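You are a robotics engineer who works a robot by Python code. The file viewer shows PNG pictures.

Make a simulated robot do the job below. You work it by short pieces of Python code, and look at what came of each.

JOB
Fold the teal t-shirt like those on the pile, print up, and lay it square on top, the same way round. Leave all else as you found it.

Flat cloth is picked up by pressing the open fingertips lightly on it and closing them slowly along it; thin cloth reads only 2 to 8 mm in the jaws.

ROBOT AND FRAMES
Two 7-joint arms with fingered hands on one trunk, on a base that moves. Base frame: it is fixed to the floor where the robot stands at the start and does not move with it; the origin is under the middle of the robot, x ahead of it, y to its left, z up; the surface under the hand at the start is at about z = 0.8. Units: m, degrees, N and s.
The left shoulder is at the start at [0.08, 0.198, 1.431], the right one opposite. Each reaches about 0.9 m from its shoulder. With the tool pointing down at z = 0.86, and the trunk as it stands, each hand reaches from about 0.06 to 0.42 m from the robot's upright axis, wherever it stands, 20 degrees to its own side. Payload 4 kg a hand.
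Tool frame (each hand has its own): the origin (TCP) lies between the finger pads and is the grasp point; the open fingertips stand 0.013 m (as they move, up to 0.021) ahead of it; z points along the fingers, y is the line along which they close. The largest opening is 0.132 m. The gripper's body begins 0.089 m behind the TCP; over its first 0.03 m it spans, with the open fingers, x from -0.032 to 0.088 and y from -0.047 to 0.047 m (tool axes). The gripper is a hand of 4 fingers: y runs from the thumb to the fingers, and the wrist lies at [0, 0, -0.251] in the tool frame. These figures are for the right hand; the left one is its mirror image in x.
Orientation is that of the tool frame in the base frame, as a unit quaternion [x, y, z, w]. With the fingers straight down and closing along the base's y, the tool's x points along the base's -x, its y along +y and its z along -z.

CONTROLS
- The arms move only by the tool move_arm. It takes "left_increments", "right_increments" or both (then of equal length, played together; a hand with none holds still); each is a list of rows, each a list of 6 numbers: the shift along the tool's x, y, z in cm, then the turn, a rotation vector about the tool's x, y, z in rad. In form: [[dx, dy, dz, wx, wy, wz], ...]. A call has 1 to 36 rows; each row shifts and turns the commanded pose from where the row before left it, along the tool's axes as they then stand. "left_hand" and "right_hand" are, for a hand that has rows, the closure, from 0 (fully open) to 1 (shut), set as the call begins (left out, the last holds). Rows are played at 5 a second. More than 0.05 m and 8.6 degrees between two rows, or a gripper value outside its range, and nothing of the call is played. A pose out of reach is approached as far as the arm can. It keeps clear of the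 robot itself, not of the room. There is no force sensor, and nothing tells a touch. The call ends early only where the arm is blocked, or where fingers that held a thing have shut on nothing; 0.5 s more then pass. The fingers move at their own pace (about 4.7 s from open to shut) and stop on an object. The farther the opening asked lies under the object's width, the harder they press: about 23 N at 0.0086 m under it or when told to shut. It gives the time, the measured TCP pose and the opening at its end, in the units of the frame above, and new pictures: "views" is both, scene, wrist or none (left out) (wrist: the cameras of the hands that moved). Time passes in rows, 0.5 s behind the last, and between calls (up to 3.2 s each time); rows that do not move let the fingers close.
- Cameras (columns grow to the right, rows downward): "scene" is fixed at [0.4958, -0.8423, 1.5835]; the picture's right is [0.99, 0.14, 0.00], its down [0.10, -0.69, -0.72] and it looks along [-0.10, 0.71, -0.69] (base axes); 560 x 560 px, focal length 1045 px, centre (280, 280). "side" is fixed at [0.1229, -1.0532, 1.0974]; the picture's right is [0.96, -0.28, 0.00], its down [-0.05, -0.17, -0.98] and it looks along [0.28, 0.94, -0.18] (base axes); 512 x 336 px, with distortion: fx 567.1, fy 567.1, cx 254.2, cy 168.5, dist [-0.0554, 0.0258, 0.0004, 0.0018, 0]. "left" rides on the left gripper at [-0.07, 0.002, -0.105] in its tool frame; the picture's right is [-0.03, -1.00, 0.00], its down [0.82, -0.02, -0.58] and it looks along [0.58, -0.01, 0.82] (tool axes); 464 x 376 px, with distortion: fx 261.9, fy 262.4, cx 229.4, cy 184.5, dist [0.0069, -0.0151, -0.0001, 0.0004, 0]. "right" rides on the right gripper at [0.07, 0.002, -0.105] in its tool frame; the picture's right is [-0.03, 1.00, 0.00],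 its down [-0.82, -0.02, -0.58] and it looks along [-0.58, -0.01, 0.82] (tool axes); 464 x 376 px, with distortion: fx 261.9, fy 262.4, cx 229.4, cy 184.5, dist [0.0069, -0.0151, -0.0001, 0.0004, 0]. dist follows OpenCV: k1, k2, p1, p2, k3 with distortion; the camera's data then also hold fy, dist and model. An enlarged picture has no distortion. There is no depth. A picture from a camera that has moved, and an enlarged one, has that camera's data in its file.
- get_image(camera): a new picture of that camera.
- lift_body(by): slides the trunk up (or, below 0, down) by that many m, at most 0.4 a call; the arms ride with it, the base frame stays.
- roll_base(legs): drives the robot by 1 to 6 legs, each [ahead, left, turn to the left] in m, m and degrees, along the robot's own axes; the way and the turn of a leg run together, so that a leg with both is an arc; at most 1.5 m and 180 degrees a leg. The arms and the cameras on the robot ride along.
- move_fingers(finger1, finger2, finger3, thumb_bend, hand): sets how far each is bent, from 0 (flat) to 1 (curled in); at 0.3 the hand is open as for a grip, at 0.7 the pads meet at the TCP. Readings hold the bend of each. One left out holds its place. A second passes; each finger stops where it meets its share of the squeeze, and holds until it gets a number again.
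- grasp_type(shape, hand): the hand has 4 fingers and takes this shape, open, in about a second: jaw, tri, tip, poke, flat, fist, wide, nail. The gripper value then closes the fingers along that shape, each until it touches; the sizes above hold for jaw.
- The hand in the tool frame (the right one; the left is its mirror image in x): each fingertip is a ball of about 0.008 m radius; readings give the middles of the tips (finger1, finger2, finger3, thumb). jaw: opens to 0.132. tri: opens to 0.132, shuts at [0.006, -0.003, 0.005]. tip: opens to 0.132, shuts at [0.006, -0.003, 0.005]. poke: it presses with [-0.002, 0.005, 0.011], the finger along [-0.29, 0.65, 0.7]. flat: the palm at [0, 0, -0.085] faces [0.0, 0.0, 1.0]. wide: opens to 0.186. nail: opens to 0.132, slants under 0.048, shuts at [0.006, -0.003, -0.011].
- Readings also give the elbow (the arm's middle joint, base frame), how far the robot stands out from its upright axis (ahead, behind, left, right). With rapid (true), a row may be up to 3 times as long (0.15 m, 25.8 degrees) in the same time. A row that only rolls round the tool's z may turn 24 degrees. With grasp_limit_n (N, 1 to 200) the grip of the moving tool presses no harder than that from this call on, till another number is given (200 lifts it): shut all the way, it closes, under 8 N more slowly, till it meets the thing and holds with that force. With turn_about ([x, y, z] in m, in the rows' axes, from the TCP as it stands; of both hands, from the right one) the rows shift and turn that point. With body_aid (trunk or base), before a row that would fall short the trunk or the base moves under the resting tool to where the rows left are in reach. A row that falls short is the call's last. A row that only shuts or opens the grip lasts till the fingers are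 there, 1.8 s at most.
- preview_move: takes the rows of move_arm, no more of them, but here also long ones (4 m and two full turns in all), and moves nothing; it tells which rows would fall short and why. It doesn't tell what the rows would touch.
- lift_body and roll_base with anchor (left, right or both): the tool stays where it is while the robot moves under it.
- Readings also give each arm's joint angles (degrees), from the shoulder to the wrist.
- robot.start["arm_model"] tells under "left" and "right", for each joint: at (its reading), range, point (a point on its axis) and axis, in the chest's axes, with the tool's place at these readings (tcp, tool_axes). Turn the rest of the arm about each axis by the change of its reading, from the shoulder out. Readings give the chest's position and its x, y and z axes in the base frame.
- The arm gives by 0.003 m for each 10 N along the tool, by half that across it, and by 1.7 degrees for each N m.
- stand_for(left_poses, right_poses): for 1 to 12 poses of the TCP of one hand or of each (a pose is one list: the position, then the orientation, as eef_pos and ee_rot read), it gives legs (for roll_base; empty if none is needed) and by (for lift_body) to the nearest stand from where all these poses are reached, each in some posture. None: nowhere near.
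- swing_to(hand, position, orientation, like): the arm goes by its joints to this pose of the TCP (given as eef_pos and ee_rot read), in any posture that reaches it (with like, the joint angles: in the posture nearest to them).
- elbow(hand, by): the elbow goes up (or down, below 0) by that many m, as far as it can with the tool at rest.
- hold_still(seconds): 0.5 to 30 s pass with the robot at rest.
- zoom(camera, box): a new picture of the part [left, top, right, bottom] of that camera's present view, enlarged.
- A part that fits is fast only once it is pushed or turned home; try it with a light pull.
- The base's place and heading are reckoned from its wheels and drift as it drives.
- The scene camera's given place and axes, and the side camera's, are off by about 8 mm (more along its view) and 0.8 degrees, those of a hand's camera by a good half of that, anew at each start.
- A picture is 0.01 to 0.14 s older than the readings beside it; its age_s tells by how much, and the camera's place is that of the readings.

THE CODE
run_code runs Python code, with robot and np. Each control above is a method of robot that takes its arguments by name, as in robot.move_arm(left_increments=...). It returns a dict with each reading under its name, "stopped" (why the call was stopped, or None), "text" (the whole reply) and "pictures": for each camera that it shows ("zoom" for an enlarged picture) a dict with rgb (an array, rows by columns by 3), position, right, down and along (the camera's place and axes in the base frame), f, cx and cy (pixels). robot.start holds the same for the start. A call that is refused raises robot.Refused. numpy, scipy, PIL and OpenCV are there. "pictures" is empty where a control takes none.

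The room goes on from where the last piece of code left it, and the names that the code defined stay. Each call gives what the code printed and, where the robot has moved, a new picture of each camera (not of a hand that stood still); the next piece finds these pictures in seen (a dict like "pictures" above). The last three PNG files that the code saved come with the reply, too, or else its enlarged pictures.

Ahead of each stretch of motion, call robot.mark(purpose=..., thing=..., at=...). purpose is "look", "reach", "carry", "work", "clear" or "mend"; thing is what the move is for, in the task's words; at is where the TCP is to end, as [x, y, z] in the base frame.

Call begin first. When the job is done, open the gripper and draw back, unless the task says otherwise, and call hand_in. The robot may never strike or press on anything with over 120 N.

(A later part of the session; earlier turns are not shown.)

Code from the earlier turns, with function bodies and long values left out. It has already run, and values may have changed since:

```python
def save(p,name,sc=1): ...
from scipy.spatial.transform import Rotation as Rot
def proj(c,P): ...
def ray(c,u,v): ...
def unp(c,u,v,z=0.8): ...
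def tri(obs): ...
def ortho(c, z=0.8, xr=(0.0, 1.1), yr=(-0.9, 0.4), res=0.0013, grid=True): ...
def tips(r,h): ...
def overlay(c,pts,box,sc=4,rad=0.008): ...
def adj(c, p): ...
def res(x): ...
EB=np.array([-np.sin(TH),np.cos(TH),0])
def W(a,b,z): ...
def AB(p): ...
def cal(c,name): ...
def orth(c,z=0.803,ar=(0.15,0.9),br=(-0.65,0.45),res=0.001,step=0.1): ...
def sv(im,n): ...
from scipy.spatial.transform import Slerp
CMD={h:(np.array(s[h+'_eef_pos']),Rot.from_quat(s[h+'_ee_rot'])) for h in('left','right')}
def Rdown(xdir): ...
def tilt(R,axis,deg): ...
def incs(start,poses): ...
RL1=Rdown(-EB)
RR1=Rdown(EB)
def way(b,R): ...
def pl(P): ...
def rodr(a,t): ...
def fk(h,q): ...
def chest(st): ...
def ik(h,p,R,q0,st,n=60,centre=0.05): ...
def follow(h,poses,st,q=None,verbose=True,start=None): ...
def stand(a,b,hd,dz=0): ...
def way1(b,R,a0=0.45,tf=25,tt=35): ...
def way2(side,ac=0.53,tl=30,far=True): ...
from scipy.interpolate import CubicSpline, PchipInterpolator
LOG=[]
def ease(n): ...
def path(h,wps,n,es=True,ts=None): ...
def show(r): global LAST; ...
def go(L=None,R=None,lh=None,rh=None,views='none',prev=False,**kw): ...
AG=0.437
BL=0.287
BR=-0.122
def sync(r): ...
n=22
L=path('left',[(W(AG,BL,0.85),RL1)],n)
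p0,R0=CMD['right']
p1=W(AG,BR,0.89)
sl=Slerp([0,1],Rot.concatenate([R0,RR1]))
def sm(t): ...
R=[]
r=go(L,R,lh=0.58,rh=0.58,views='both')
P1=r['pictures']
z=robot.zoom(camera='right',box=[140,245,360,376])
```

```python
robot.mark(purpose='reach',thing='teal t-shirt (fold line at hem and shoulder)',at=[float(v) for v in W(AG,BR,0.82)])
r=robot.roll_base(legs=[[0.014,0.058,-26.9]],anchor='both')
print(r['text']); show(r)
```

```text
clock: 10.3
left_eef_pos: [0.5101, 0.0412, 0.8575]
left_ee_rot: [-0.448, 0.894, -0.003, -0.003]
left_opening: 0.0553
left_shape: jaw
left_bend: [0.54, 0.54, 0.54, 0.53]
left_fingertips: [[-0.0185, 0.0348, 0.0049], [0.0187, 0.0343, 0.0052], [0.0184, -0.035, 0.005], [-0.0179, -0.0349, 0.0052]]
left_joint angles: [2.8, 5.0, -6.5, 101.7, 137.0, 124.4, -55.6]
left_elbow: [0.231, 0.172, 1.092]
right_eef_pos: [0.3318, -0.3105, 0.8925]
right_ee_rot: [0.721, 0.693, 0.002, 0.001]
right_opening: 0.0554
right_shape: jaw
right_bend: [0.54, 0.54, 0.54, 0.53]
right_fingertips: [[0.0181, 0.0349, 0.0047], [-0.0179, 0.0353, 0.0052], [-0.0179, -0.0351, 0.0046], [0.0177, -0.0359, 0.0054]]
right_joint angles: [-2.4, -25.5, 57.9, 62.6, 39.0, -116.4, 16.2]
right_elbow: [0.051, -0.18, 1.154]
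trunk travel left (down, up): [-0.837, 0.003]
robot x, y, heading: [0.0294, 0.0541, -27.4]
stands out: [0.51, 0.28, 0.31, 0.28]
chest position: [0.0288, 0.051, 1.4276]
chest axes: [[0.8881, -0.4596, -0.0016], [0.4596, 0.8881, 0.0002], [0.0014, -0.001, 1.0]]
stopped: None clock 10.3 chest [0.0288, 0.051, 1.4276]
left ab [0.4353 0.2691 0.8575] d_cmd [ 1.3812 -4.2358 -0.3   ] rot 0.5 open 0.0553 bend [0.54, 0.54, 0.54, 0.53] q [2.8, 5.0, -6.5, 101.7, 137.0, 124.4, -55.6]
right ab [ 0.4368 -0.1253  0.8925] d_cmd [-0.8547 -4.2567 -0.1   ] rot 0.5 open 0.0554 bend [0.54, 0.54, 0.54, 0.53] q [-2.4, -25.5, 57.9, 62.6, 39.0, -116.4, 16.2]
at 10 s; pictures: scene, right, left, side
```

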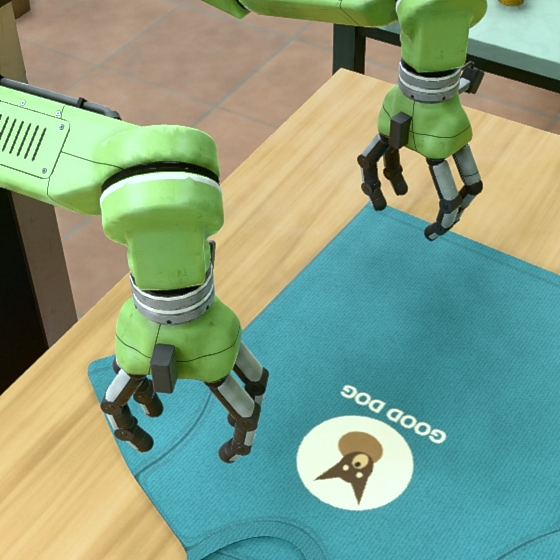

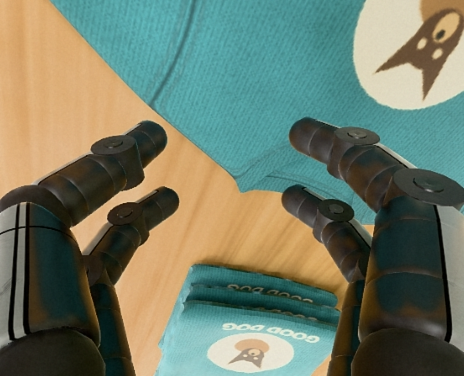

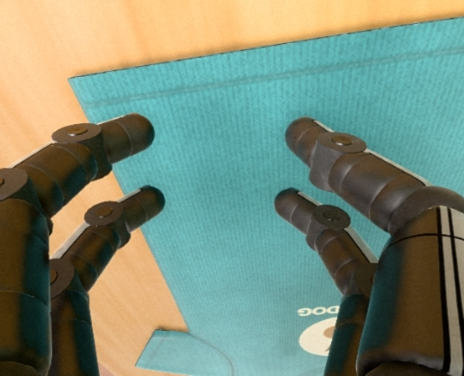

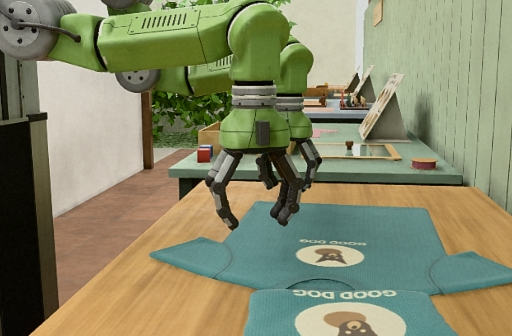

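```python
sync(r)
P2={k:robot.get_image(camera=k)['pictures'][k] for k in('left','right')}
sv(orth(cal(P2['left'],'left'),ar=(0.28,0.68),br=(-0.05,0.4),res=0.0005,step=0.05),'o1.png')
sv(orth(cal(P2['right'],'right'),ar=(0.28,0.68),br=(-0.3,0.05),res=0.0005,step=0.05),'o2.png')
sv(overlay(cal(P2['left'],'left'),tips(r,'left'),(0,0,464,376),2),'c3.png')
```

```text
at 10 s; pictures: o1.png, o2.png, c3.png
```

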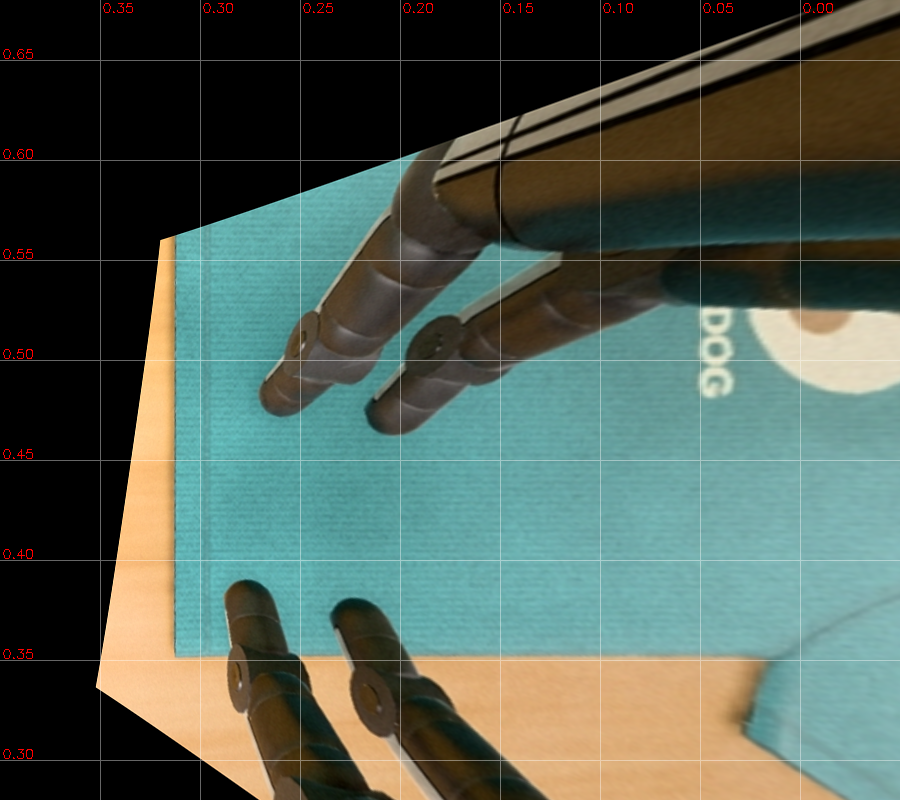

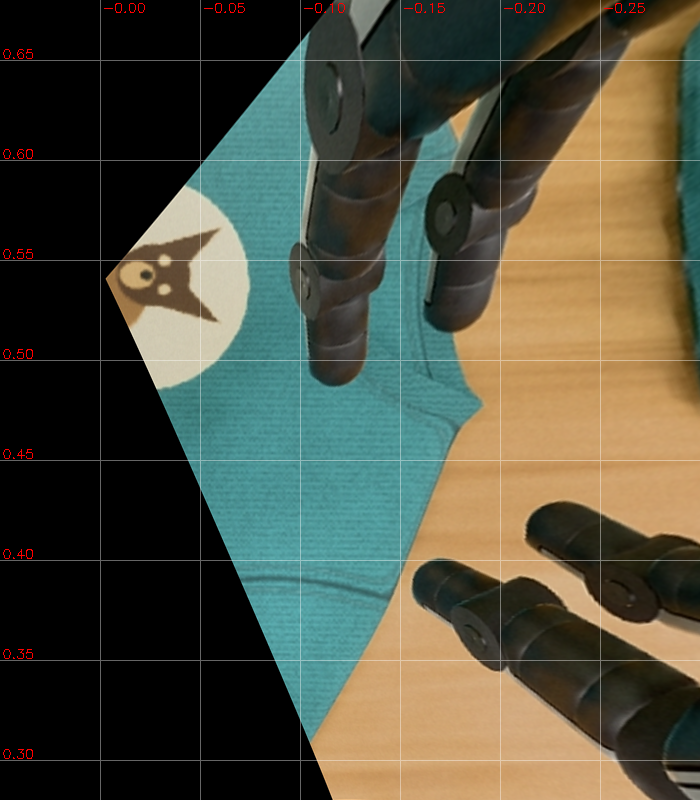

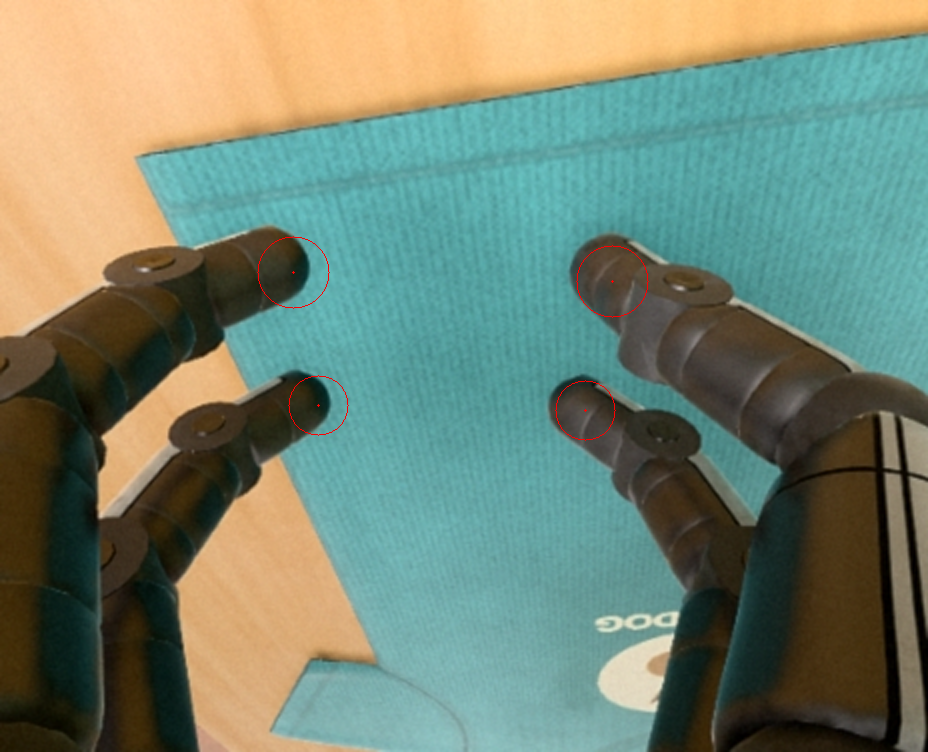

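```python
AG=0.438; BL=0.282; BR=-0.124
n=12
L=path('left',[(W(AG,BL,0.832),RL1),(W(AG,BL,0.8135),RL1)],n,ts=[0,0.65,1]); R=path('right',[(W(AG,BR,0.835),RR1),(W(AG,BR,0.8135),RR1)],n,ts=[0,0.65,1])
go(L,R,prev=True)
robot.mark(purpose='reach',thing='teal t-shirt (fold line at hem and shoulder)',at=[float(v) for v in W(AG,BR,0.8135)])
r=go(L,R,views='both')
if r['stopped']: sync(r)
print(tips(r,'left'),tips(r,'right'))
```

```text
every row is in reach
left fingertips at the last pose, as now bent (base frame): [[0.495, 0.084, 0.809], [0.478, 0.052, 0.809], [0.54, 0.02, 0.809], [0.557, 0.052, 0.809]]
right fingertips at the last pose, as now bent (base frame): [[0.372, -0.309, 0.809], [0.356, -0.341, 0.809], [0.293, -0.31, 0.809], [0.309, -0.277, 0.809]]
stopped: None clock 13.2 chest [0.0275, 0.0519, 1.4278]
left ab [0.4382 0.2822 0.8158] d_cmd [0.1582 0.1806 2.3   ] rot 0.3 open 0.0554 bend [0.54, 0.54, 0.54, 0.53] q [4.3, 7.2, -9.3, 94.2, 143.1, 112.4, -40.9]
right ab [ 0.4385 -0.1238  0.8158] d_cmd [0.55  0.186 2.3  ] rot 0.2 open 0.0556 bend [0.54, 0.54, 0.54, 0.53] q [-2.7, -18.6, 48.2, 53.4, 30.7, -99.8, 33.0]
[[0.4961 0.084  0.8109]
 [0.4796 0.0507 0.8105]
 [0.5413 0.0192 0.8108]
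 [0.5578 0.0516 0.8107]] [[ 0.3733 -0.3097  0.8111]
 [ 0.3574 -0.3419  0.8106]
 [ 0.2946 -0.3101  0.8112]
 [ 0.31   -0.278   0.8104]]
at 13 s; pictures: scene, right, left, side
```

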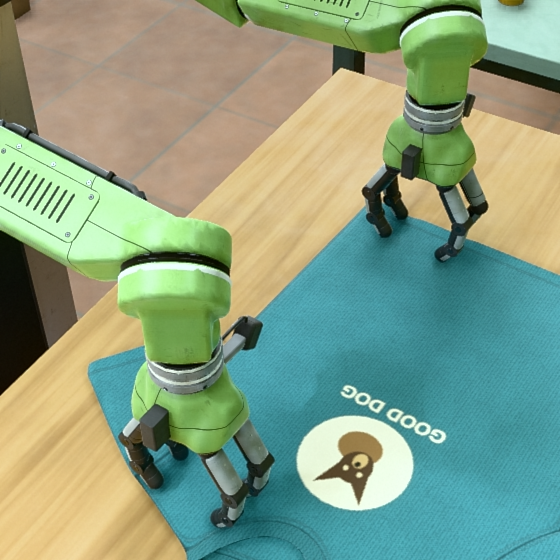

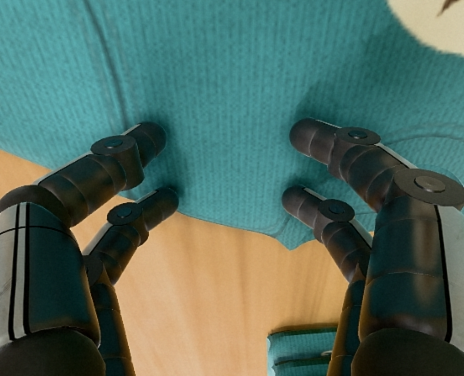

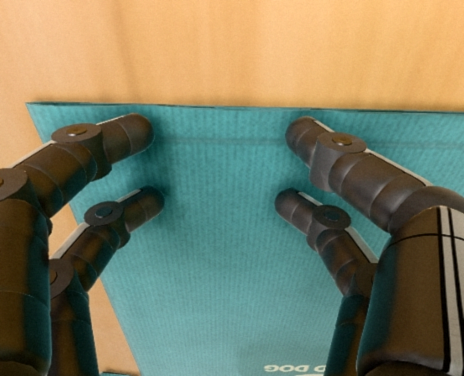

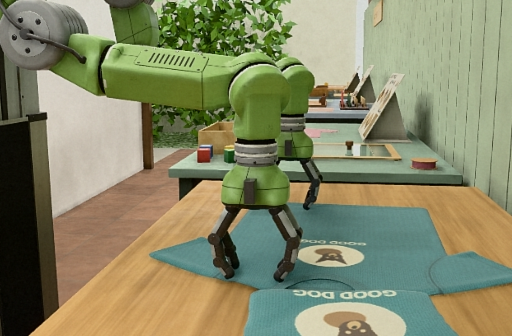

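```python
robot.mark(purpose='reach',thing='teal t-shirt (pinch the fold line)',at=[float(v) for v in W(AG,BR,0.8135)])
r=go([CMD['left']]*10,[CMD['right']]*10,lh=1.0,rh=1.0,views='both')
print(r['left_fingertips'],r['right_fingertips'])
save(r['pictures']['left'],'l.png',2); save(r['pictures']['right'],'r.png',2)
```

```text
stopped: None clock 18.5 chest [0.0279, 0.0518, 1.4276]
left ab [0.4392 0.2819 0.8165] d_cmd [ 1.1893 -0.0781  3.    ] rot 0.3 open 0.0 bend [0.68, 0.69, 0.7, 0.7] q [4.3, 7.1, -9.2, 94.4, 143.2, 112.3, -40.9]
right ab [ 0.4396 -0.1236  0.8166] d_cmd [1.5769 0.3745 3.1   ] rot 0.3 open 0.0 bend [0.7, 0.7, 0.7, 0.7] q [-2.7, -18.8, 48.3, 53.7, 30.6, -99.7, 33.1]
[[-0.0171, 0.0109, 0.0046], [0.0181, 0.0095, 0.0046], [0.0178, -0.0076, 0.0065], [-0.0188, -0.0051, 0.0045]] [[0.0184, 0.0087, 0.0046], [-0.0176, 0.0081, 0.0044], [-0.0185, -0.0082, 0.0047], [0.0178, -0.0078, 0.0041]]
at 19 s; pictures: scene, right, left, side, l.png, r.png
```

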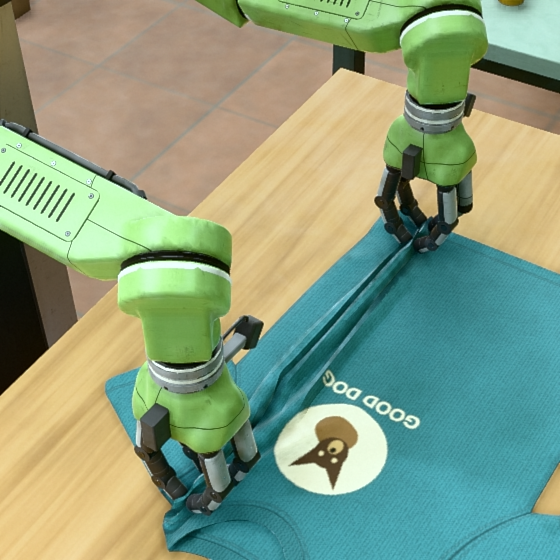

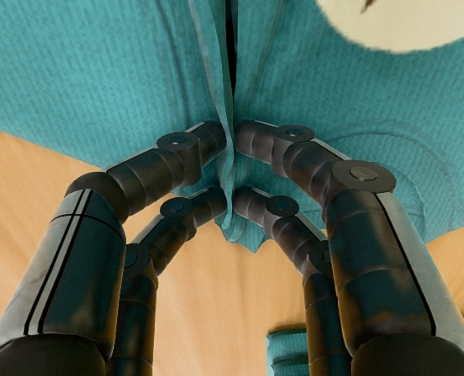

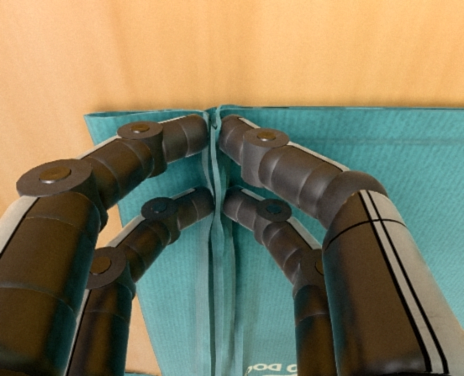

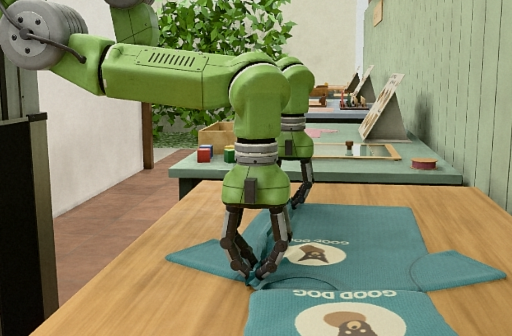

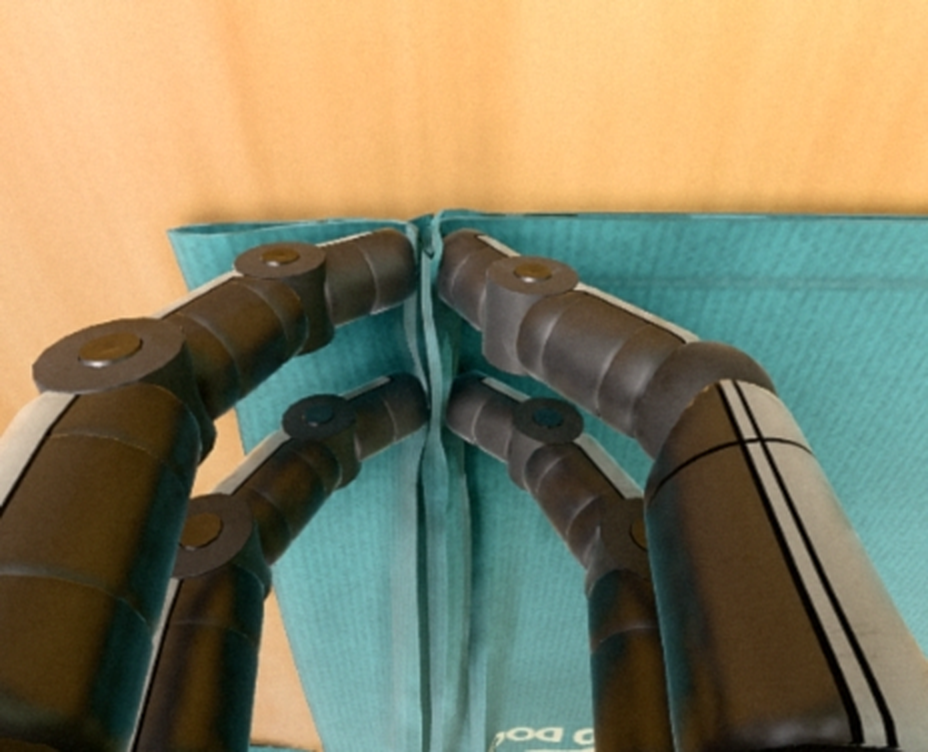

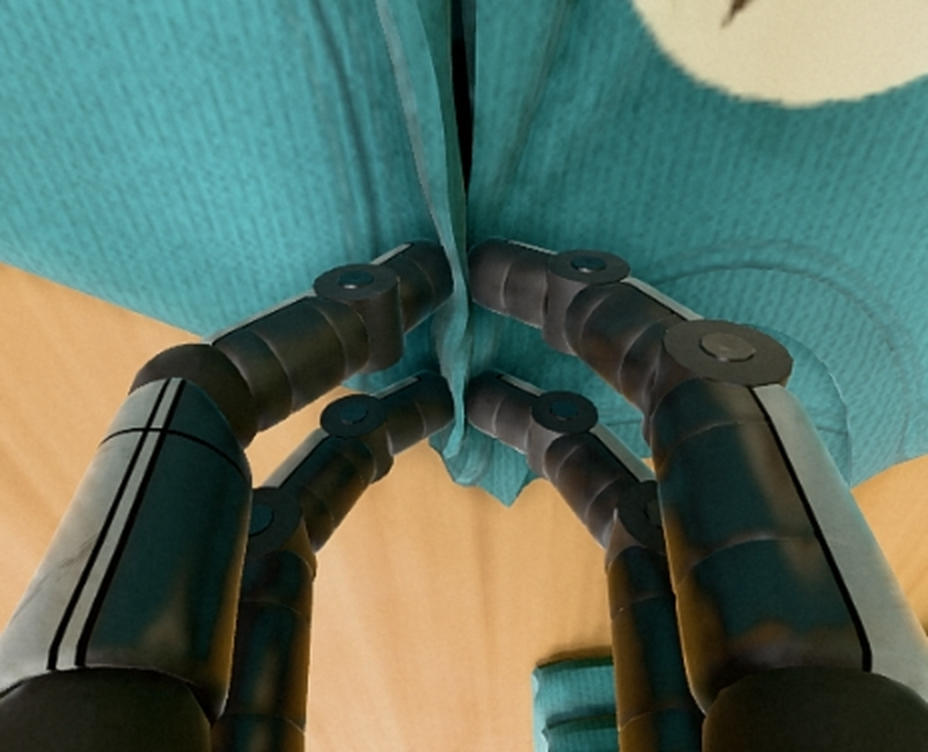

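```python
def ph(h,a,z,t,db=0):
    b=(BL+db if h=='left' else BR-db); R=RL1 if h=='left' else RR1
    return (W(a,b,z),tilt(R,EB,-t))
def both(wps,n,**k): return [path(h,[ph(h,*w) for w in wps],n,**k) for h in('left','right')]
L,R=both([(0.44,0.84,0),(0.45,0.94,6,0.001)],10)
go(L,R,prev=True)
robot.mark(purpose='work',thing='teal t-shirt (lift by the fold line to fold the sides under)',at=[float(v) for v in W(0.44,BR,1.18)])
r=go(L,R,views='both')
if r['stopped']: sync(r)
save(r['pictures']['left'],'l.png',2); save(r['pictures']['side'],'s.png',2)
```

```text
every row is in reach
left fingertips at the last pose, as now bent (base frame): [[0.528, 0.068, 0.935], [0.513, 0.036, 0.935], [0.528, 0.028, 0.936], [0.542, 0.061, 0.936]]
right fingertips at the last pose, as now bent (base frame): [[0.36, -0.304, 0.937], [0.342, -0.336, 0.937], [0.328, -0.328, 0.935], [0.344, -0.296, 0.935]]
stopped: None clock 21.5 chest [0.0289, 0.0514, 1.4276]
left ab [0.4489 0.2833 0.9399] d_cmd [-1.074   0.3097 -0.1   ] rot 0.1 open 0.0 bend [0.69, 0.69, 0.7, 0.7] q [4.8, 1.2, 2.2, 111.6, 126.4, 140.2, -58.4]
right ab [ 0.4492 -0.1247  0.9407] d_cmd [-0.7525  0.2573  0.7   ] rot 0.2 open 0.0 bend [0.7, 0.7, 0.7, 0.7] q [-2.7, -32.2, 67.3, 65.8, 38.8, -116.9, 41.5]
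Traceback (most recent call last):
  File "code20", line 11, in <module>
    save(r['pictures']['left'],'l.png',2); save(r['pictures']['side'],'s.png',2)
                                                ~~~~~~~~~~~~~^^^^^^^^
KeyError: 'side'
at 22 s; pictures: scene, right, left, side, l.png
```

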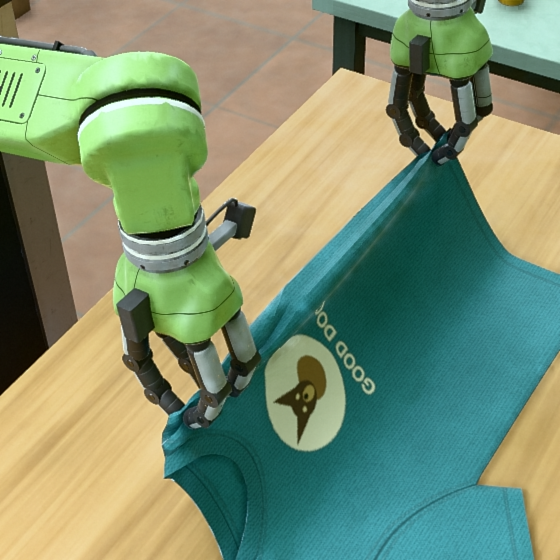

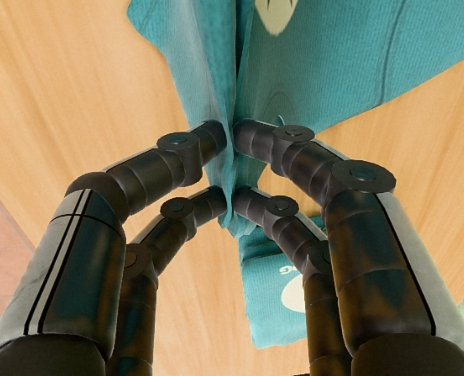

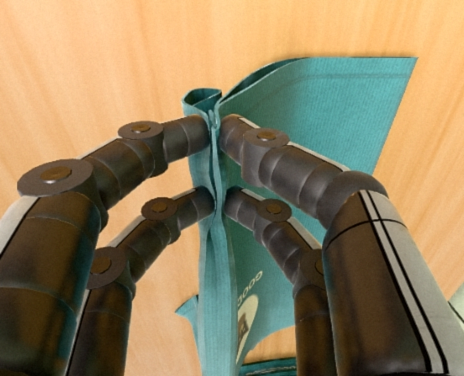

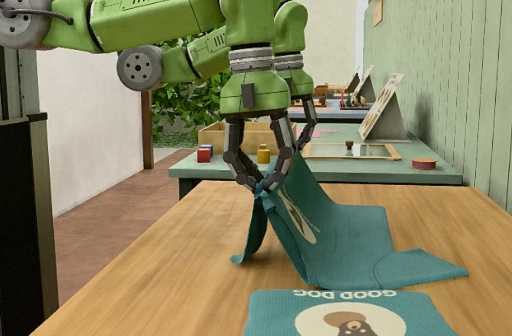

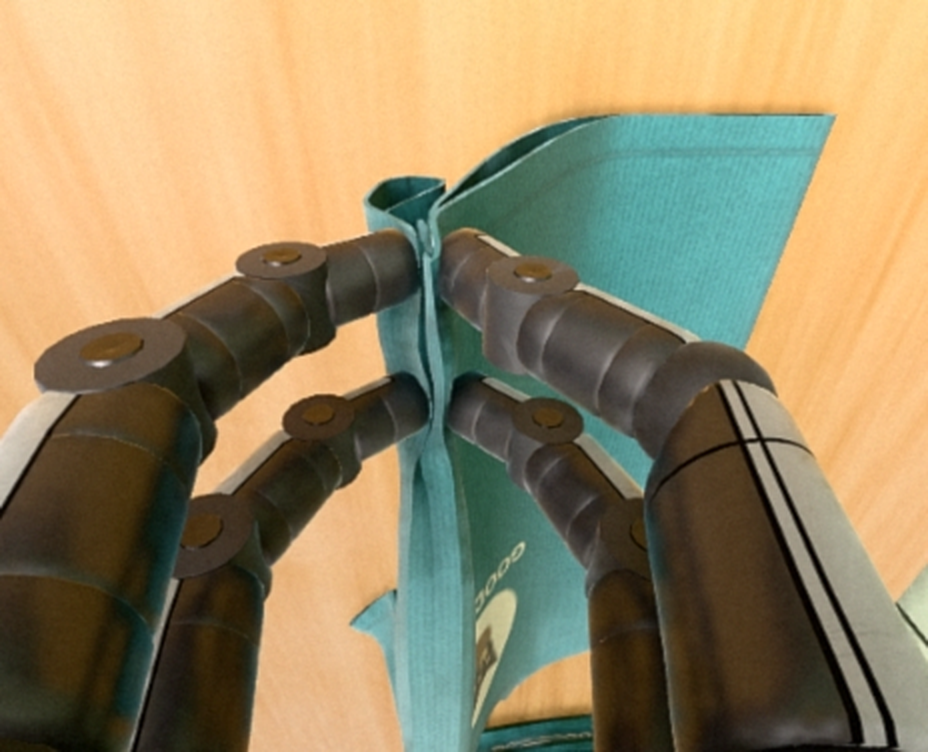

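```python
z=robot.zoom(camera='left',box=[165,50,305,150]); save(z['pictures']['zoom'],'z1.png',2)
z=robot.zoom(camera='side',box=[210,140,380,300]); save(z['pictures']['zoom'],'z2.png',2)
z=robot.zoom(camera='scene',box=[130,340,350,560]); save(z['pictures']['zoom'],'z3.png',1.5)
```

```text
at 22 s; pictures: z1.png, z2.png, z3.png
```

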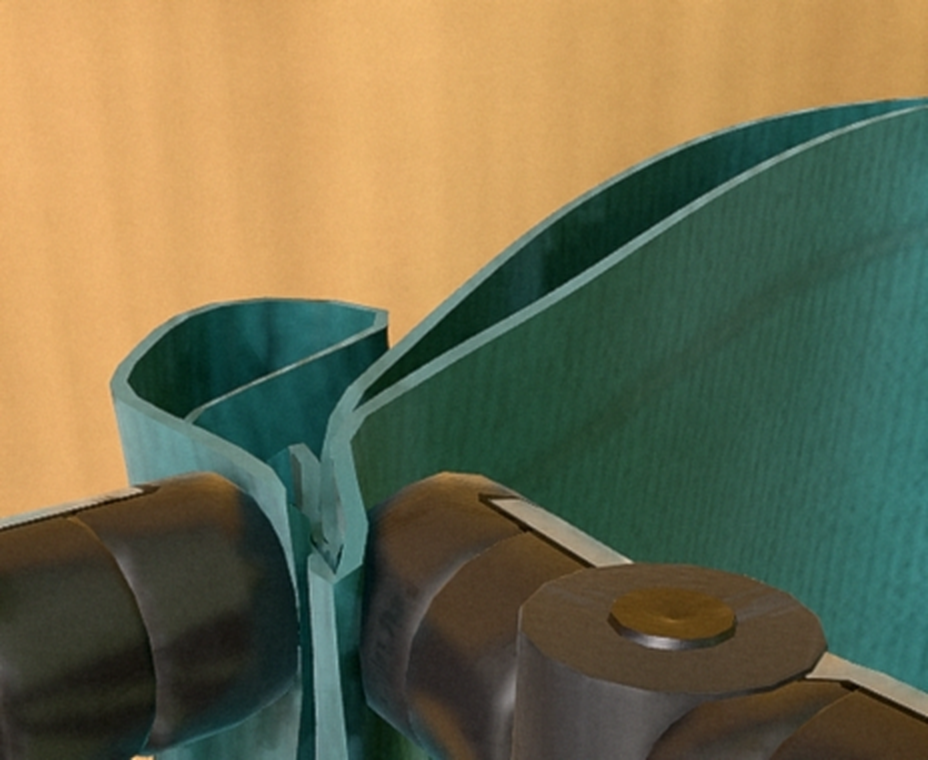

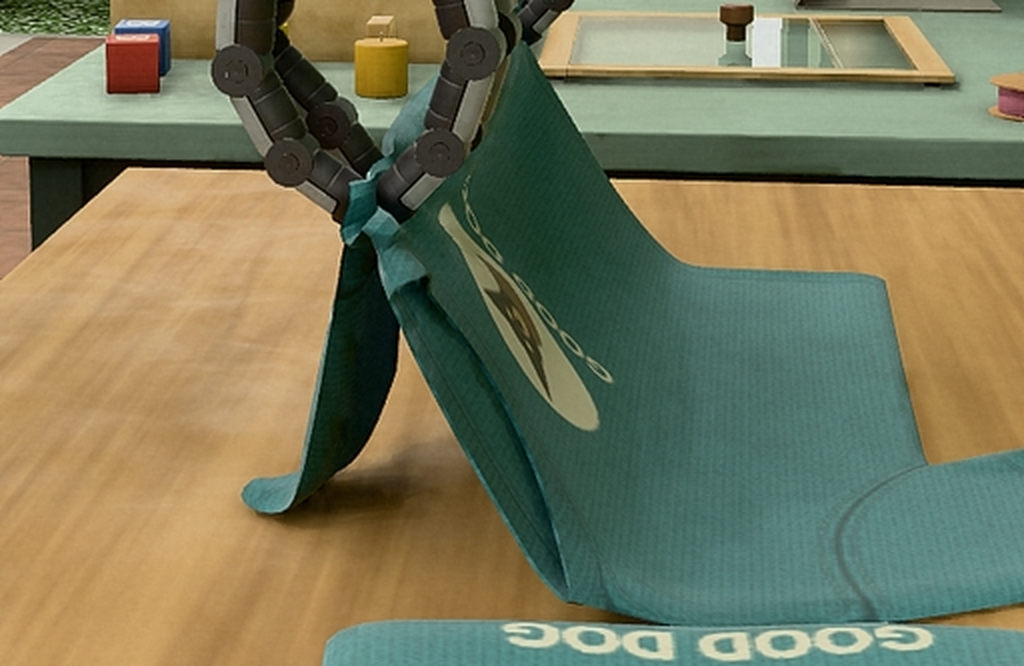

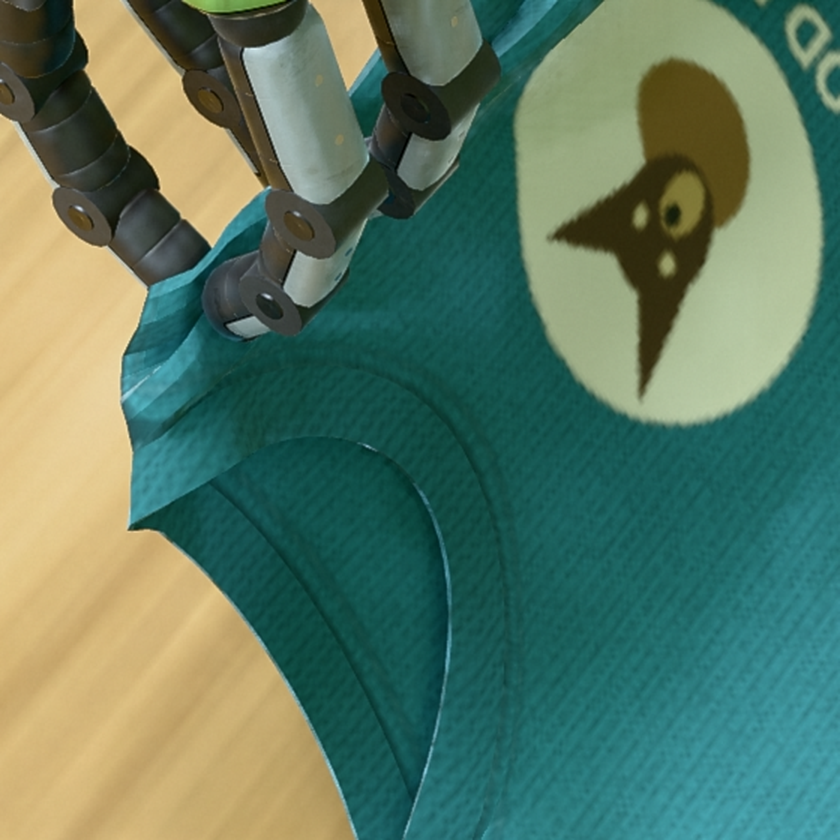

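```python
L,R=both([(0.45,1.06,18,0.001),(0.42,1.18,35,0.001)],14)
pr=go(L,R,prev=True)
if 'every row' in pr['text']:
    r=go(L,R,views='both')
    if r['stopped']: sync(r)
    z=robot.zoom(camera='side',box=[130,0,400,336]); save(z['pictures']['zoom'],'z2.png',2)
```

```text
every row is in reach
left fingertips at the last pose, as now bent (base frame): [[0.505, 0.08, 1.17], [0.49, 0.048, 1.171], [0.503, 0.041, 1.18], [0.516, 0.074, 1.179]]
right fingertips at the last pose, as now bent (base frame): [[0.333, -0.29, 1.182], [0.316, -0.322, 1.181], [0.304, -0.316, 1.172], [0.321, -0.284, 1.172]]
stopped: None clock 25.7 chest [0.0277, 0.052, 1.4293]
left ab [0.4182 0.283  1.1808] d_cmd [-1.7958 -0.0218  0.8   ] rot 0.2 open 0.0 bend [0.69, 0.7, 0.69, 0.7] q [8.0, -24.2, 44.8, 132.4, 109.6, 165.0, -79.3]
right ab [ 0.4183 -0.125   1.1803] d_cmd [-1.7434  0.0126  0.3   ] rot 0.1 open 0.0002 bend [0.69, 0.7, 0.7, 0.7] q [-4.5, -53.1, 74.9, 115.6, 43.5, -128.6, 48.9]
at 26 s; pictures: scene, right, left, side, z2.png
```

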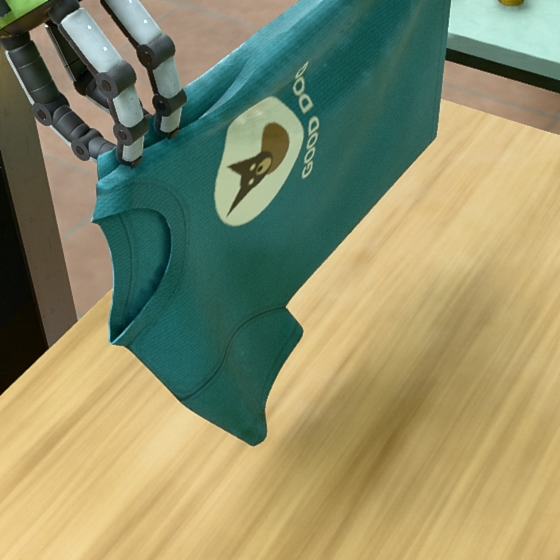

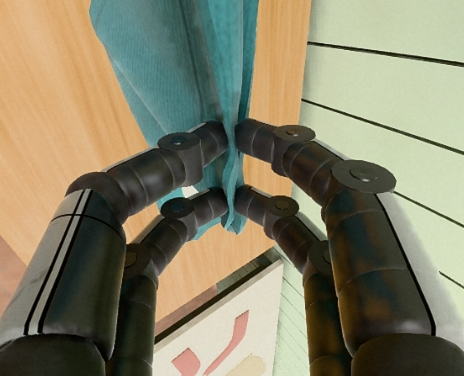

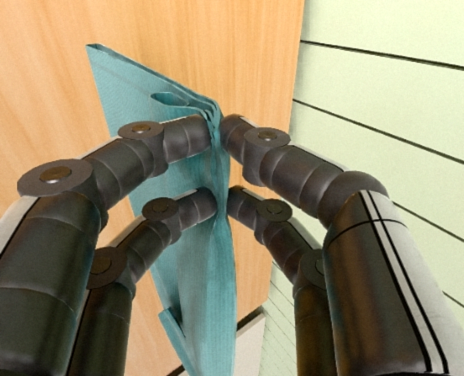

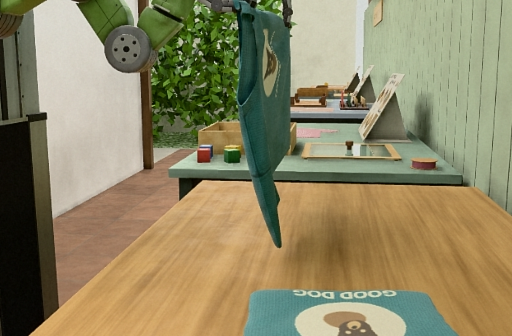

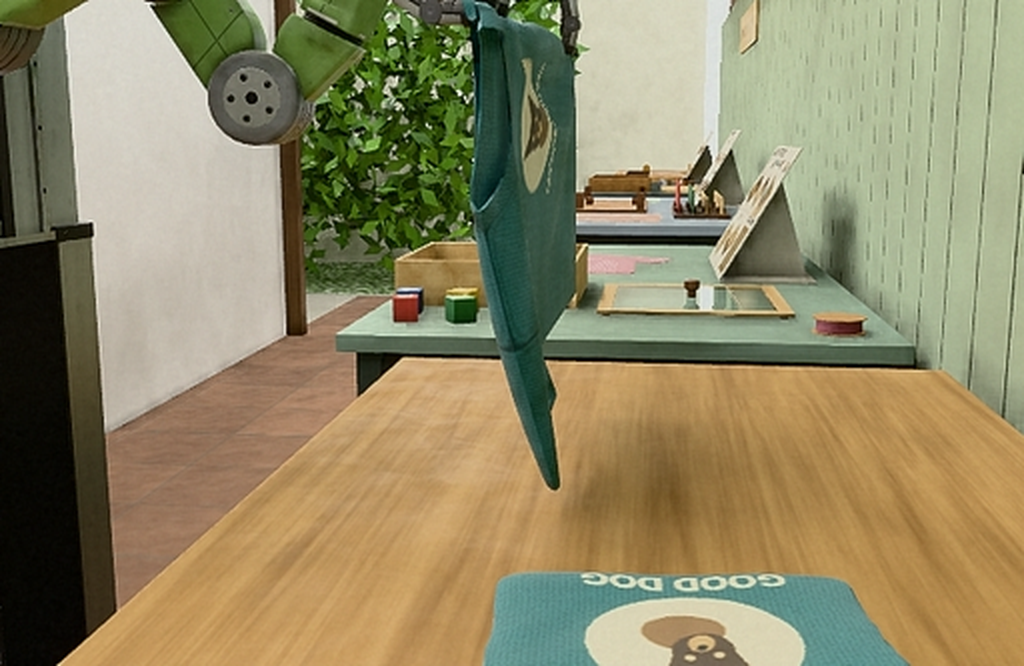

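```python
def grab(names=('scene','side','left','right')):
    return {k:cal(robot.get_image(camera=k)['pictures'][k],k) for k in names}
C=grab()
def T3(*o):
    p,e=tri([(C[k],u,v) for k,u,v in o]); return AB(p),np.round(e,4)
print('tip',T3(('scene',257,446),('side',279,248)))
print('hem corner',T3(('scene',436,138),('left',88,45)))
print('neck far',T3(('scene',111,343),('side',238,103)))
def lay(n):
    return both([(0.445,1.158,33,0.001),(0.555,1.075,27,0.001),(0.655,0.995,20,0.001)],n)
L,R=lay(18); pr=go(L,R,prev=True)
```

```text
tip (array([ 0.4652, -0.068 ,  0.8277]), array([0.0006, 0.0006]))
hem corner (array([0.4231, 0.3113, 0.9222]), array([0.0064, 0.0064]))
neck far (array([ 0.4318, -0.188 ,  1.0514]), array([0.0023, 0.0023]))
every row is in reach
left fingertips at the last pose, as now bent (base frame): [[0.713, -0.026, 0.988], [0.698, -0.059, 0.988], [0.712, -0.066, 0.993], [0.727, -0.032, 0.992]]
right fingertips at the last pose, as now bent (base frame): [[0.543, -0.397, 0.994], [0.526, -0.429, 0.993], [0.512, -0.422, 0.989], [0.529, -0.391, 0.989]]
at 26 s; pictures: scene, side
```

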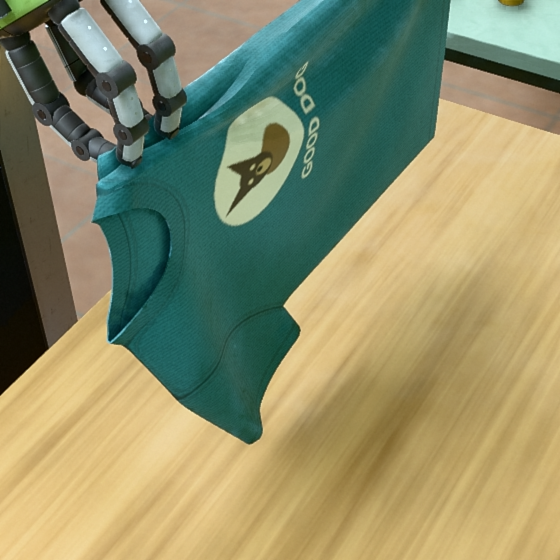

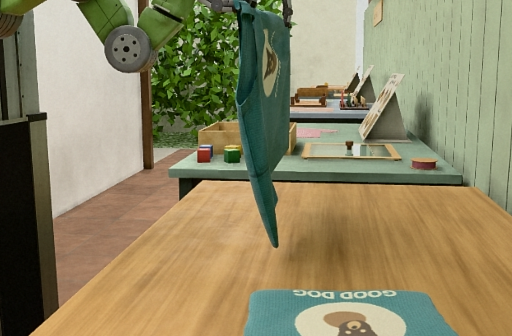

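```python
L,R=both([(0.425,1.16,34,0.001),(0.485,1.133,31,0.001),(0.545,1.087,27,0.001)],12)
robot.mark(purpose='work',thing='teal t-shirt (lay the far sleeve and side down first)',at=[float(v) for v in W(0.675,BR,0.972)])
r=go(L,R,views='both')
if r['stopped']: sync(r)
z=robot.zoom(camera='side',box=[200,60,420,300]); save(z['pictures']['zoom'],'z2.png',2)
```

```text
stopped: None clock 29.1 chest [0.0292, 0.0513, 1.4284]
left ab [0.5438 0.2832 1.0876] d_cmd [-1.2149  0.2115  0.6   ] rot 0.3 open 0.0 bend [0.69, 0.7, 0.7, 0.7] q [4.9, -0.3, 26.1, 108.7, 130.6, 137.1, -55.2]
right ab [ 0.5438 -0.1252  1.0873] d_cmd [-1.1584 -0.2012  0.3   ] rot 0.2 open 0.0002 bend [0.69, 0.7, 0.7, 0.7] q [-2.4, -23.2, 65.5, 81.1, 39.2, -118.6, 42.1]
at 29 s; pictures: scene, right, left, side, z2.png
```

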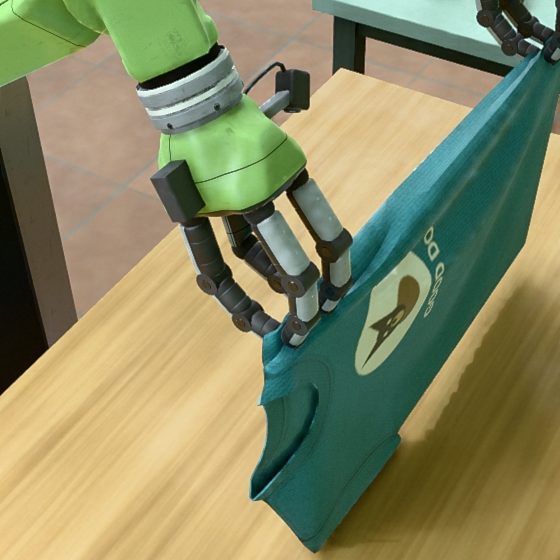

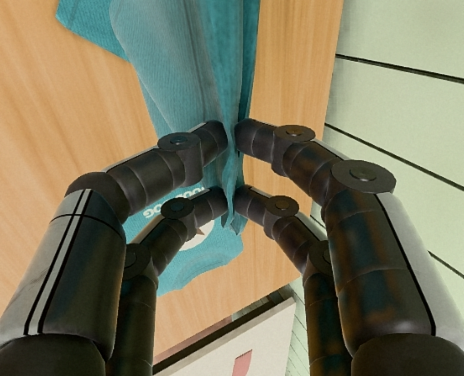

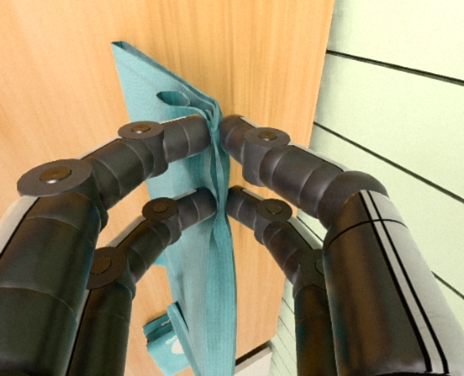

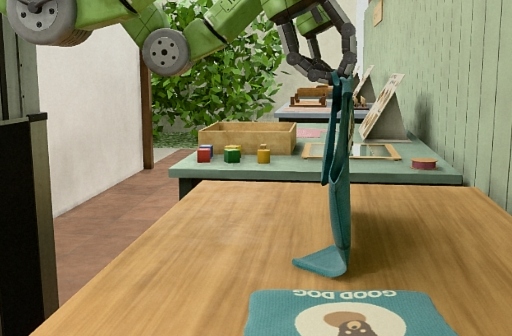

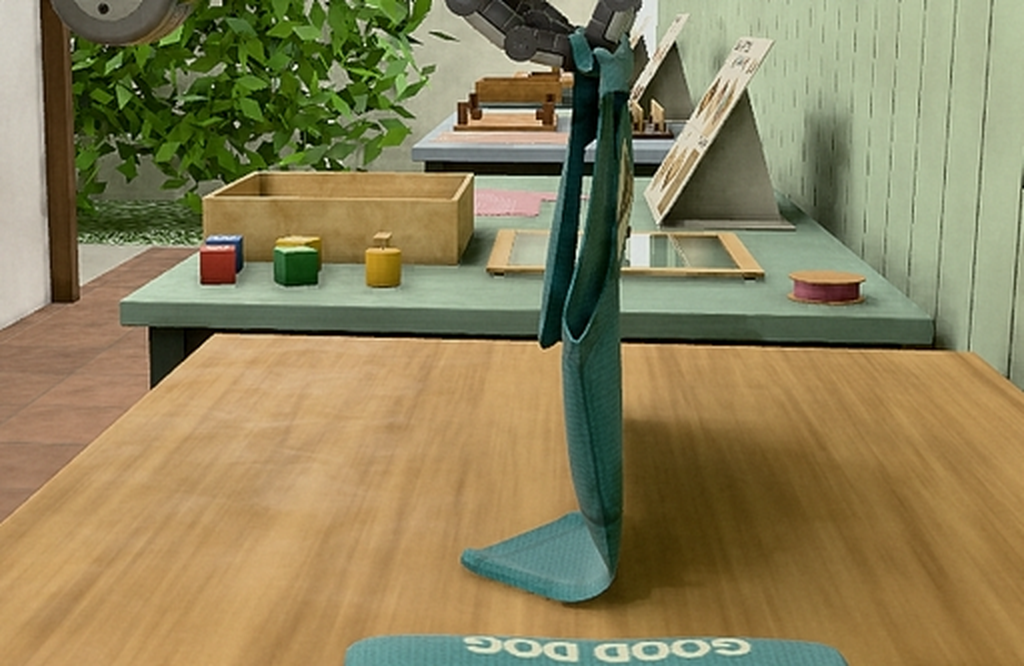

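```python
L,R=both([(0.582,1.056,24,0.001),(0.68,0.972,17,0.001)],11)
pr=go(L,R,prev=True)
if 'every row' in pr['text']:
    r=go(L,R,views='both')
    if r['stopped']: sync(r)
    z=robot.zoom(camera='side',box=[260,100,480,300]); save(z['pictures']['zoom'],'z2.png',2)
    C=grab(); save(C['left'],'l.png',2)
```

```text
every row is in reach
left fingertips at the last pose, as now bent (base frame): [[0.735, -0.037, 0.965], [0.72, -0.07, 0.966], [0.734, -0.077, 0.969], [0.749, -0.044, 0.969]]
right fingertips at the last pose, as now bent (base frame): [[0.565, -0.409, 0.971], [0.548, -0.441, 0.97], [0.534, -0.433, 0.966], [0.551, -0.402, 0.966]]
stopped: None clock 33.0 chest [0.031, 0.0505, 1.4283]
left ab [0.6786 0.2834 0.9725] d_cmd [-1.3755  0.3524  0.5   ] rot 0.1 open 0.0 bend [0.69, 0.7, 0.7, 0.7] q [3.3, 31.3, 5.6, 67.8, 147.3, 106.1, -36.6]
right ab [ 0.679  -0.1248  0.9724] d_cmd [-1.0084  0.2109  0.4   ] rot 0.3 open 0.0002 bend [0.7, 0.7, 0.7, 0.7] q [-1.8, 19.0, 37.2, 42.0, 29.0, -96.9, 31.1]
at 33 s; pictures: scene, right, left, side, z2.png, l.png
```

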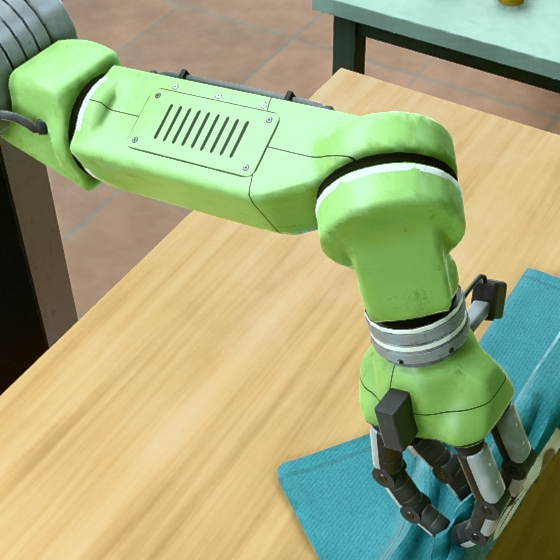

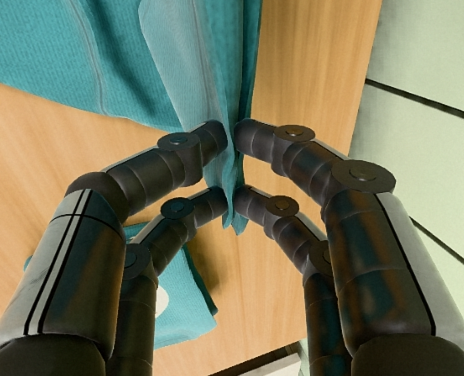

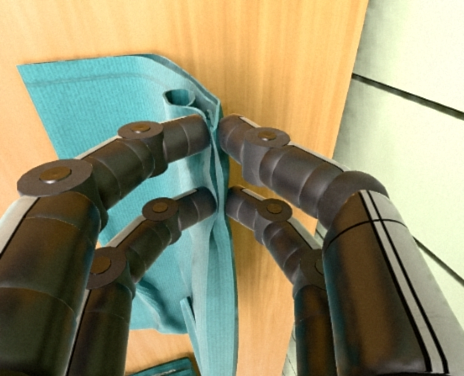

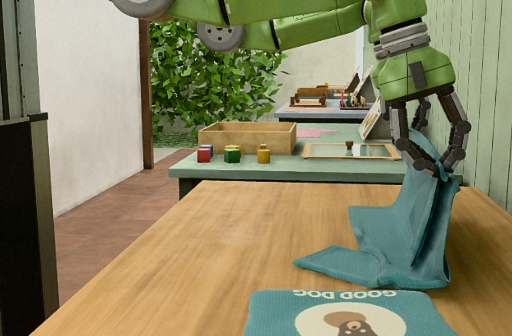

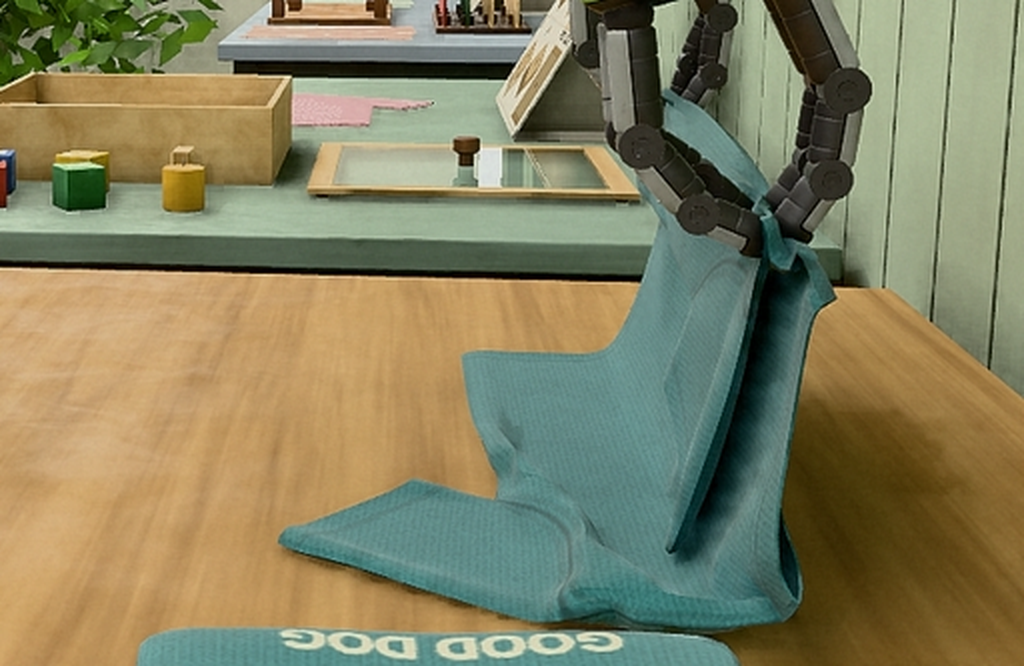

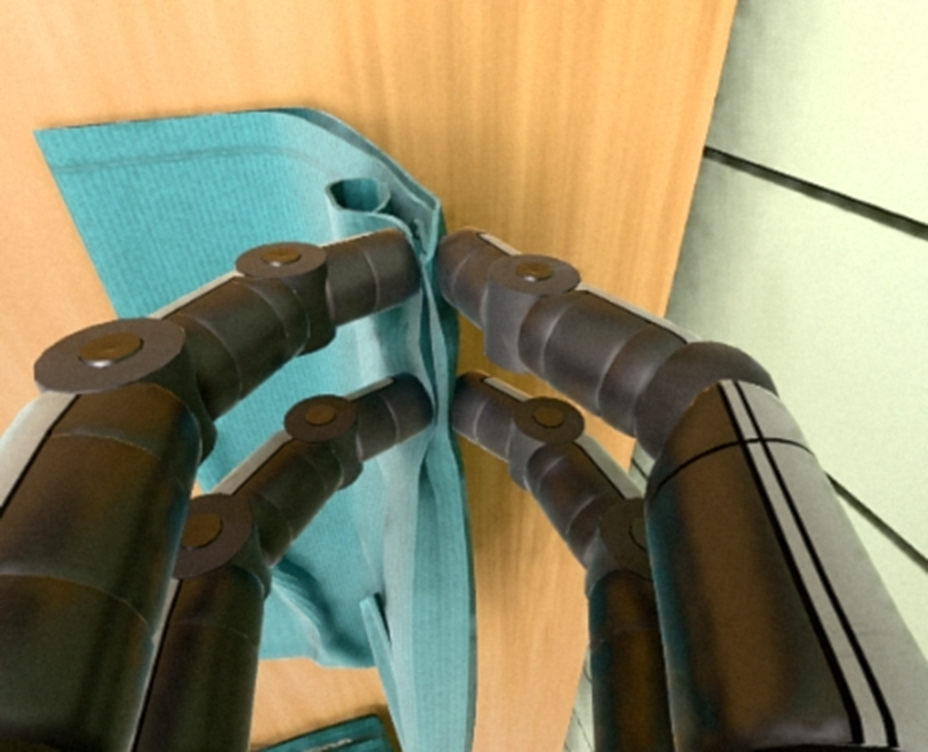

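```python
def U(k,u,v,z=0.803): return AB(unp(C[k],u,v,z))
print('hem corner',T3(('scene',527,268),('left',17.5,65.5),('side',348.5,207)),U('scene',527,268),U('left',17.5,65.5))
print('tip',T3(('scene',277,467),('side',292,262)),U('scene',277,467))
sv(orth(C['left'],ar=(0.42,0.8),br=(-0.3,0.4),res=0.0007,step=0.05),'o1.png')
sv(orth(C['scene'],ar=(0.42,0.8),br=(-0.3,0.4),res=0.0007,step=0.05),'o2.png')
sv(orth(C['side'],ar=(0.42,0.8),br=(-0.3,0.4),res=0.0007,step=0.05),'o3.png')
```

```text
hem corner (array([0.5567, 0.3059, 0.8043]), array([0.0019, 0.002 , 0.0025])) [0.5561 0.31   0.803 ] [0.5542 0.3047 0.803 ]
tip (array([ 0.4842, -0.0637,  0.8055]), array([0.0002, 0.0002])) [ 0.4833 -0.0623  0.803 ]
at 33 s; pictures: o1.png, o2.png, o3.png
```

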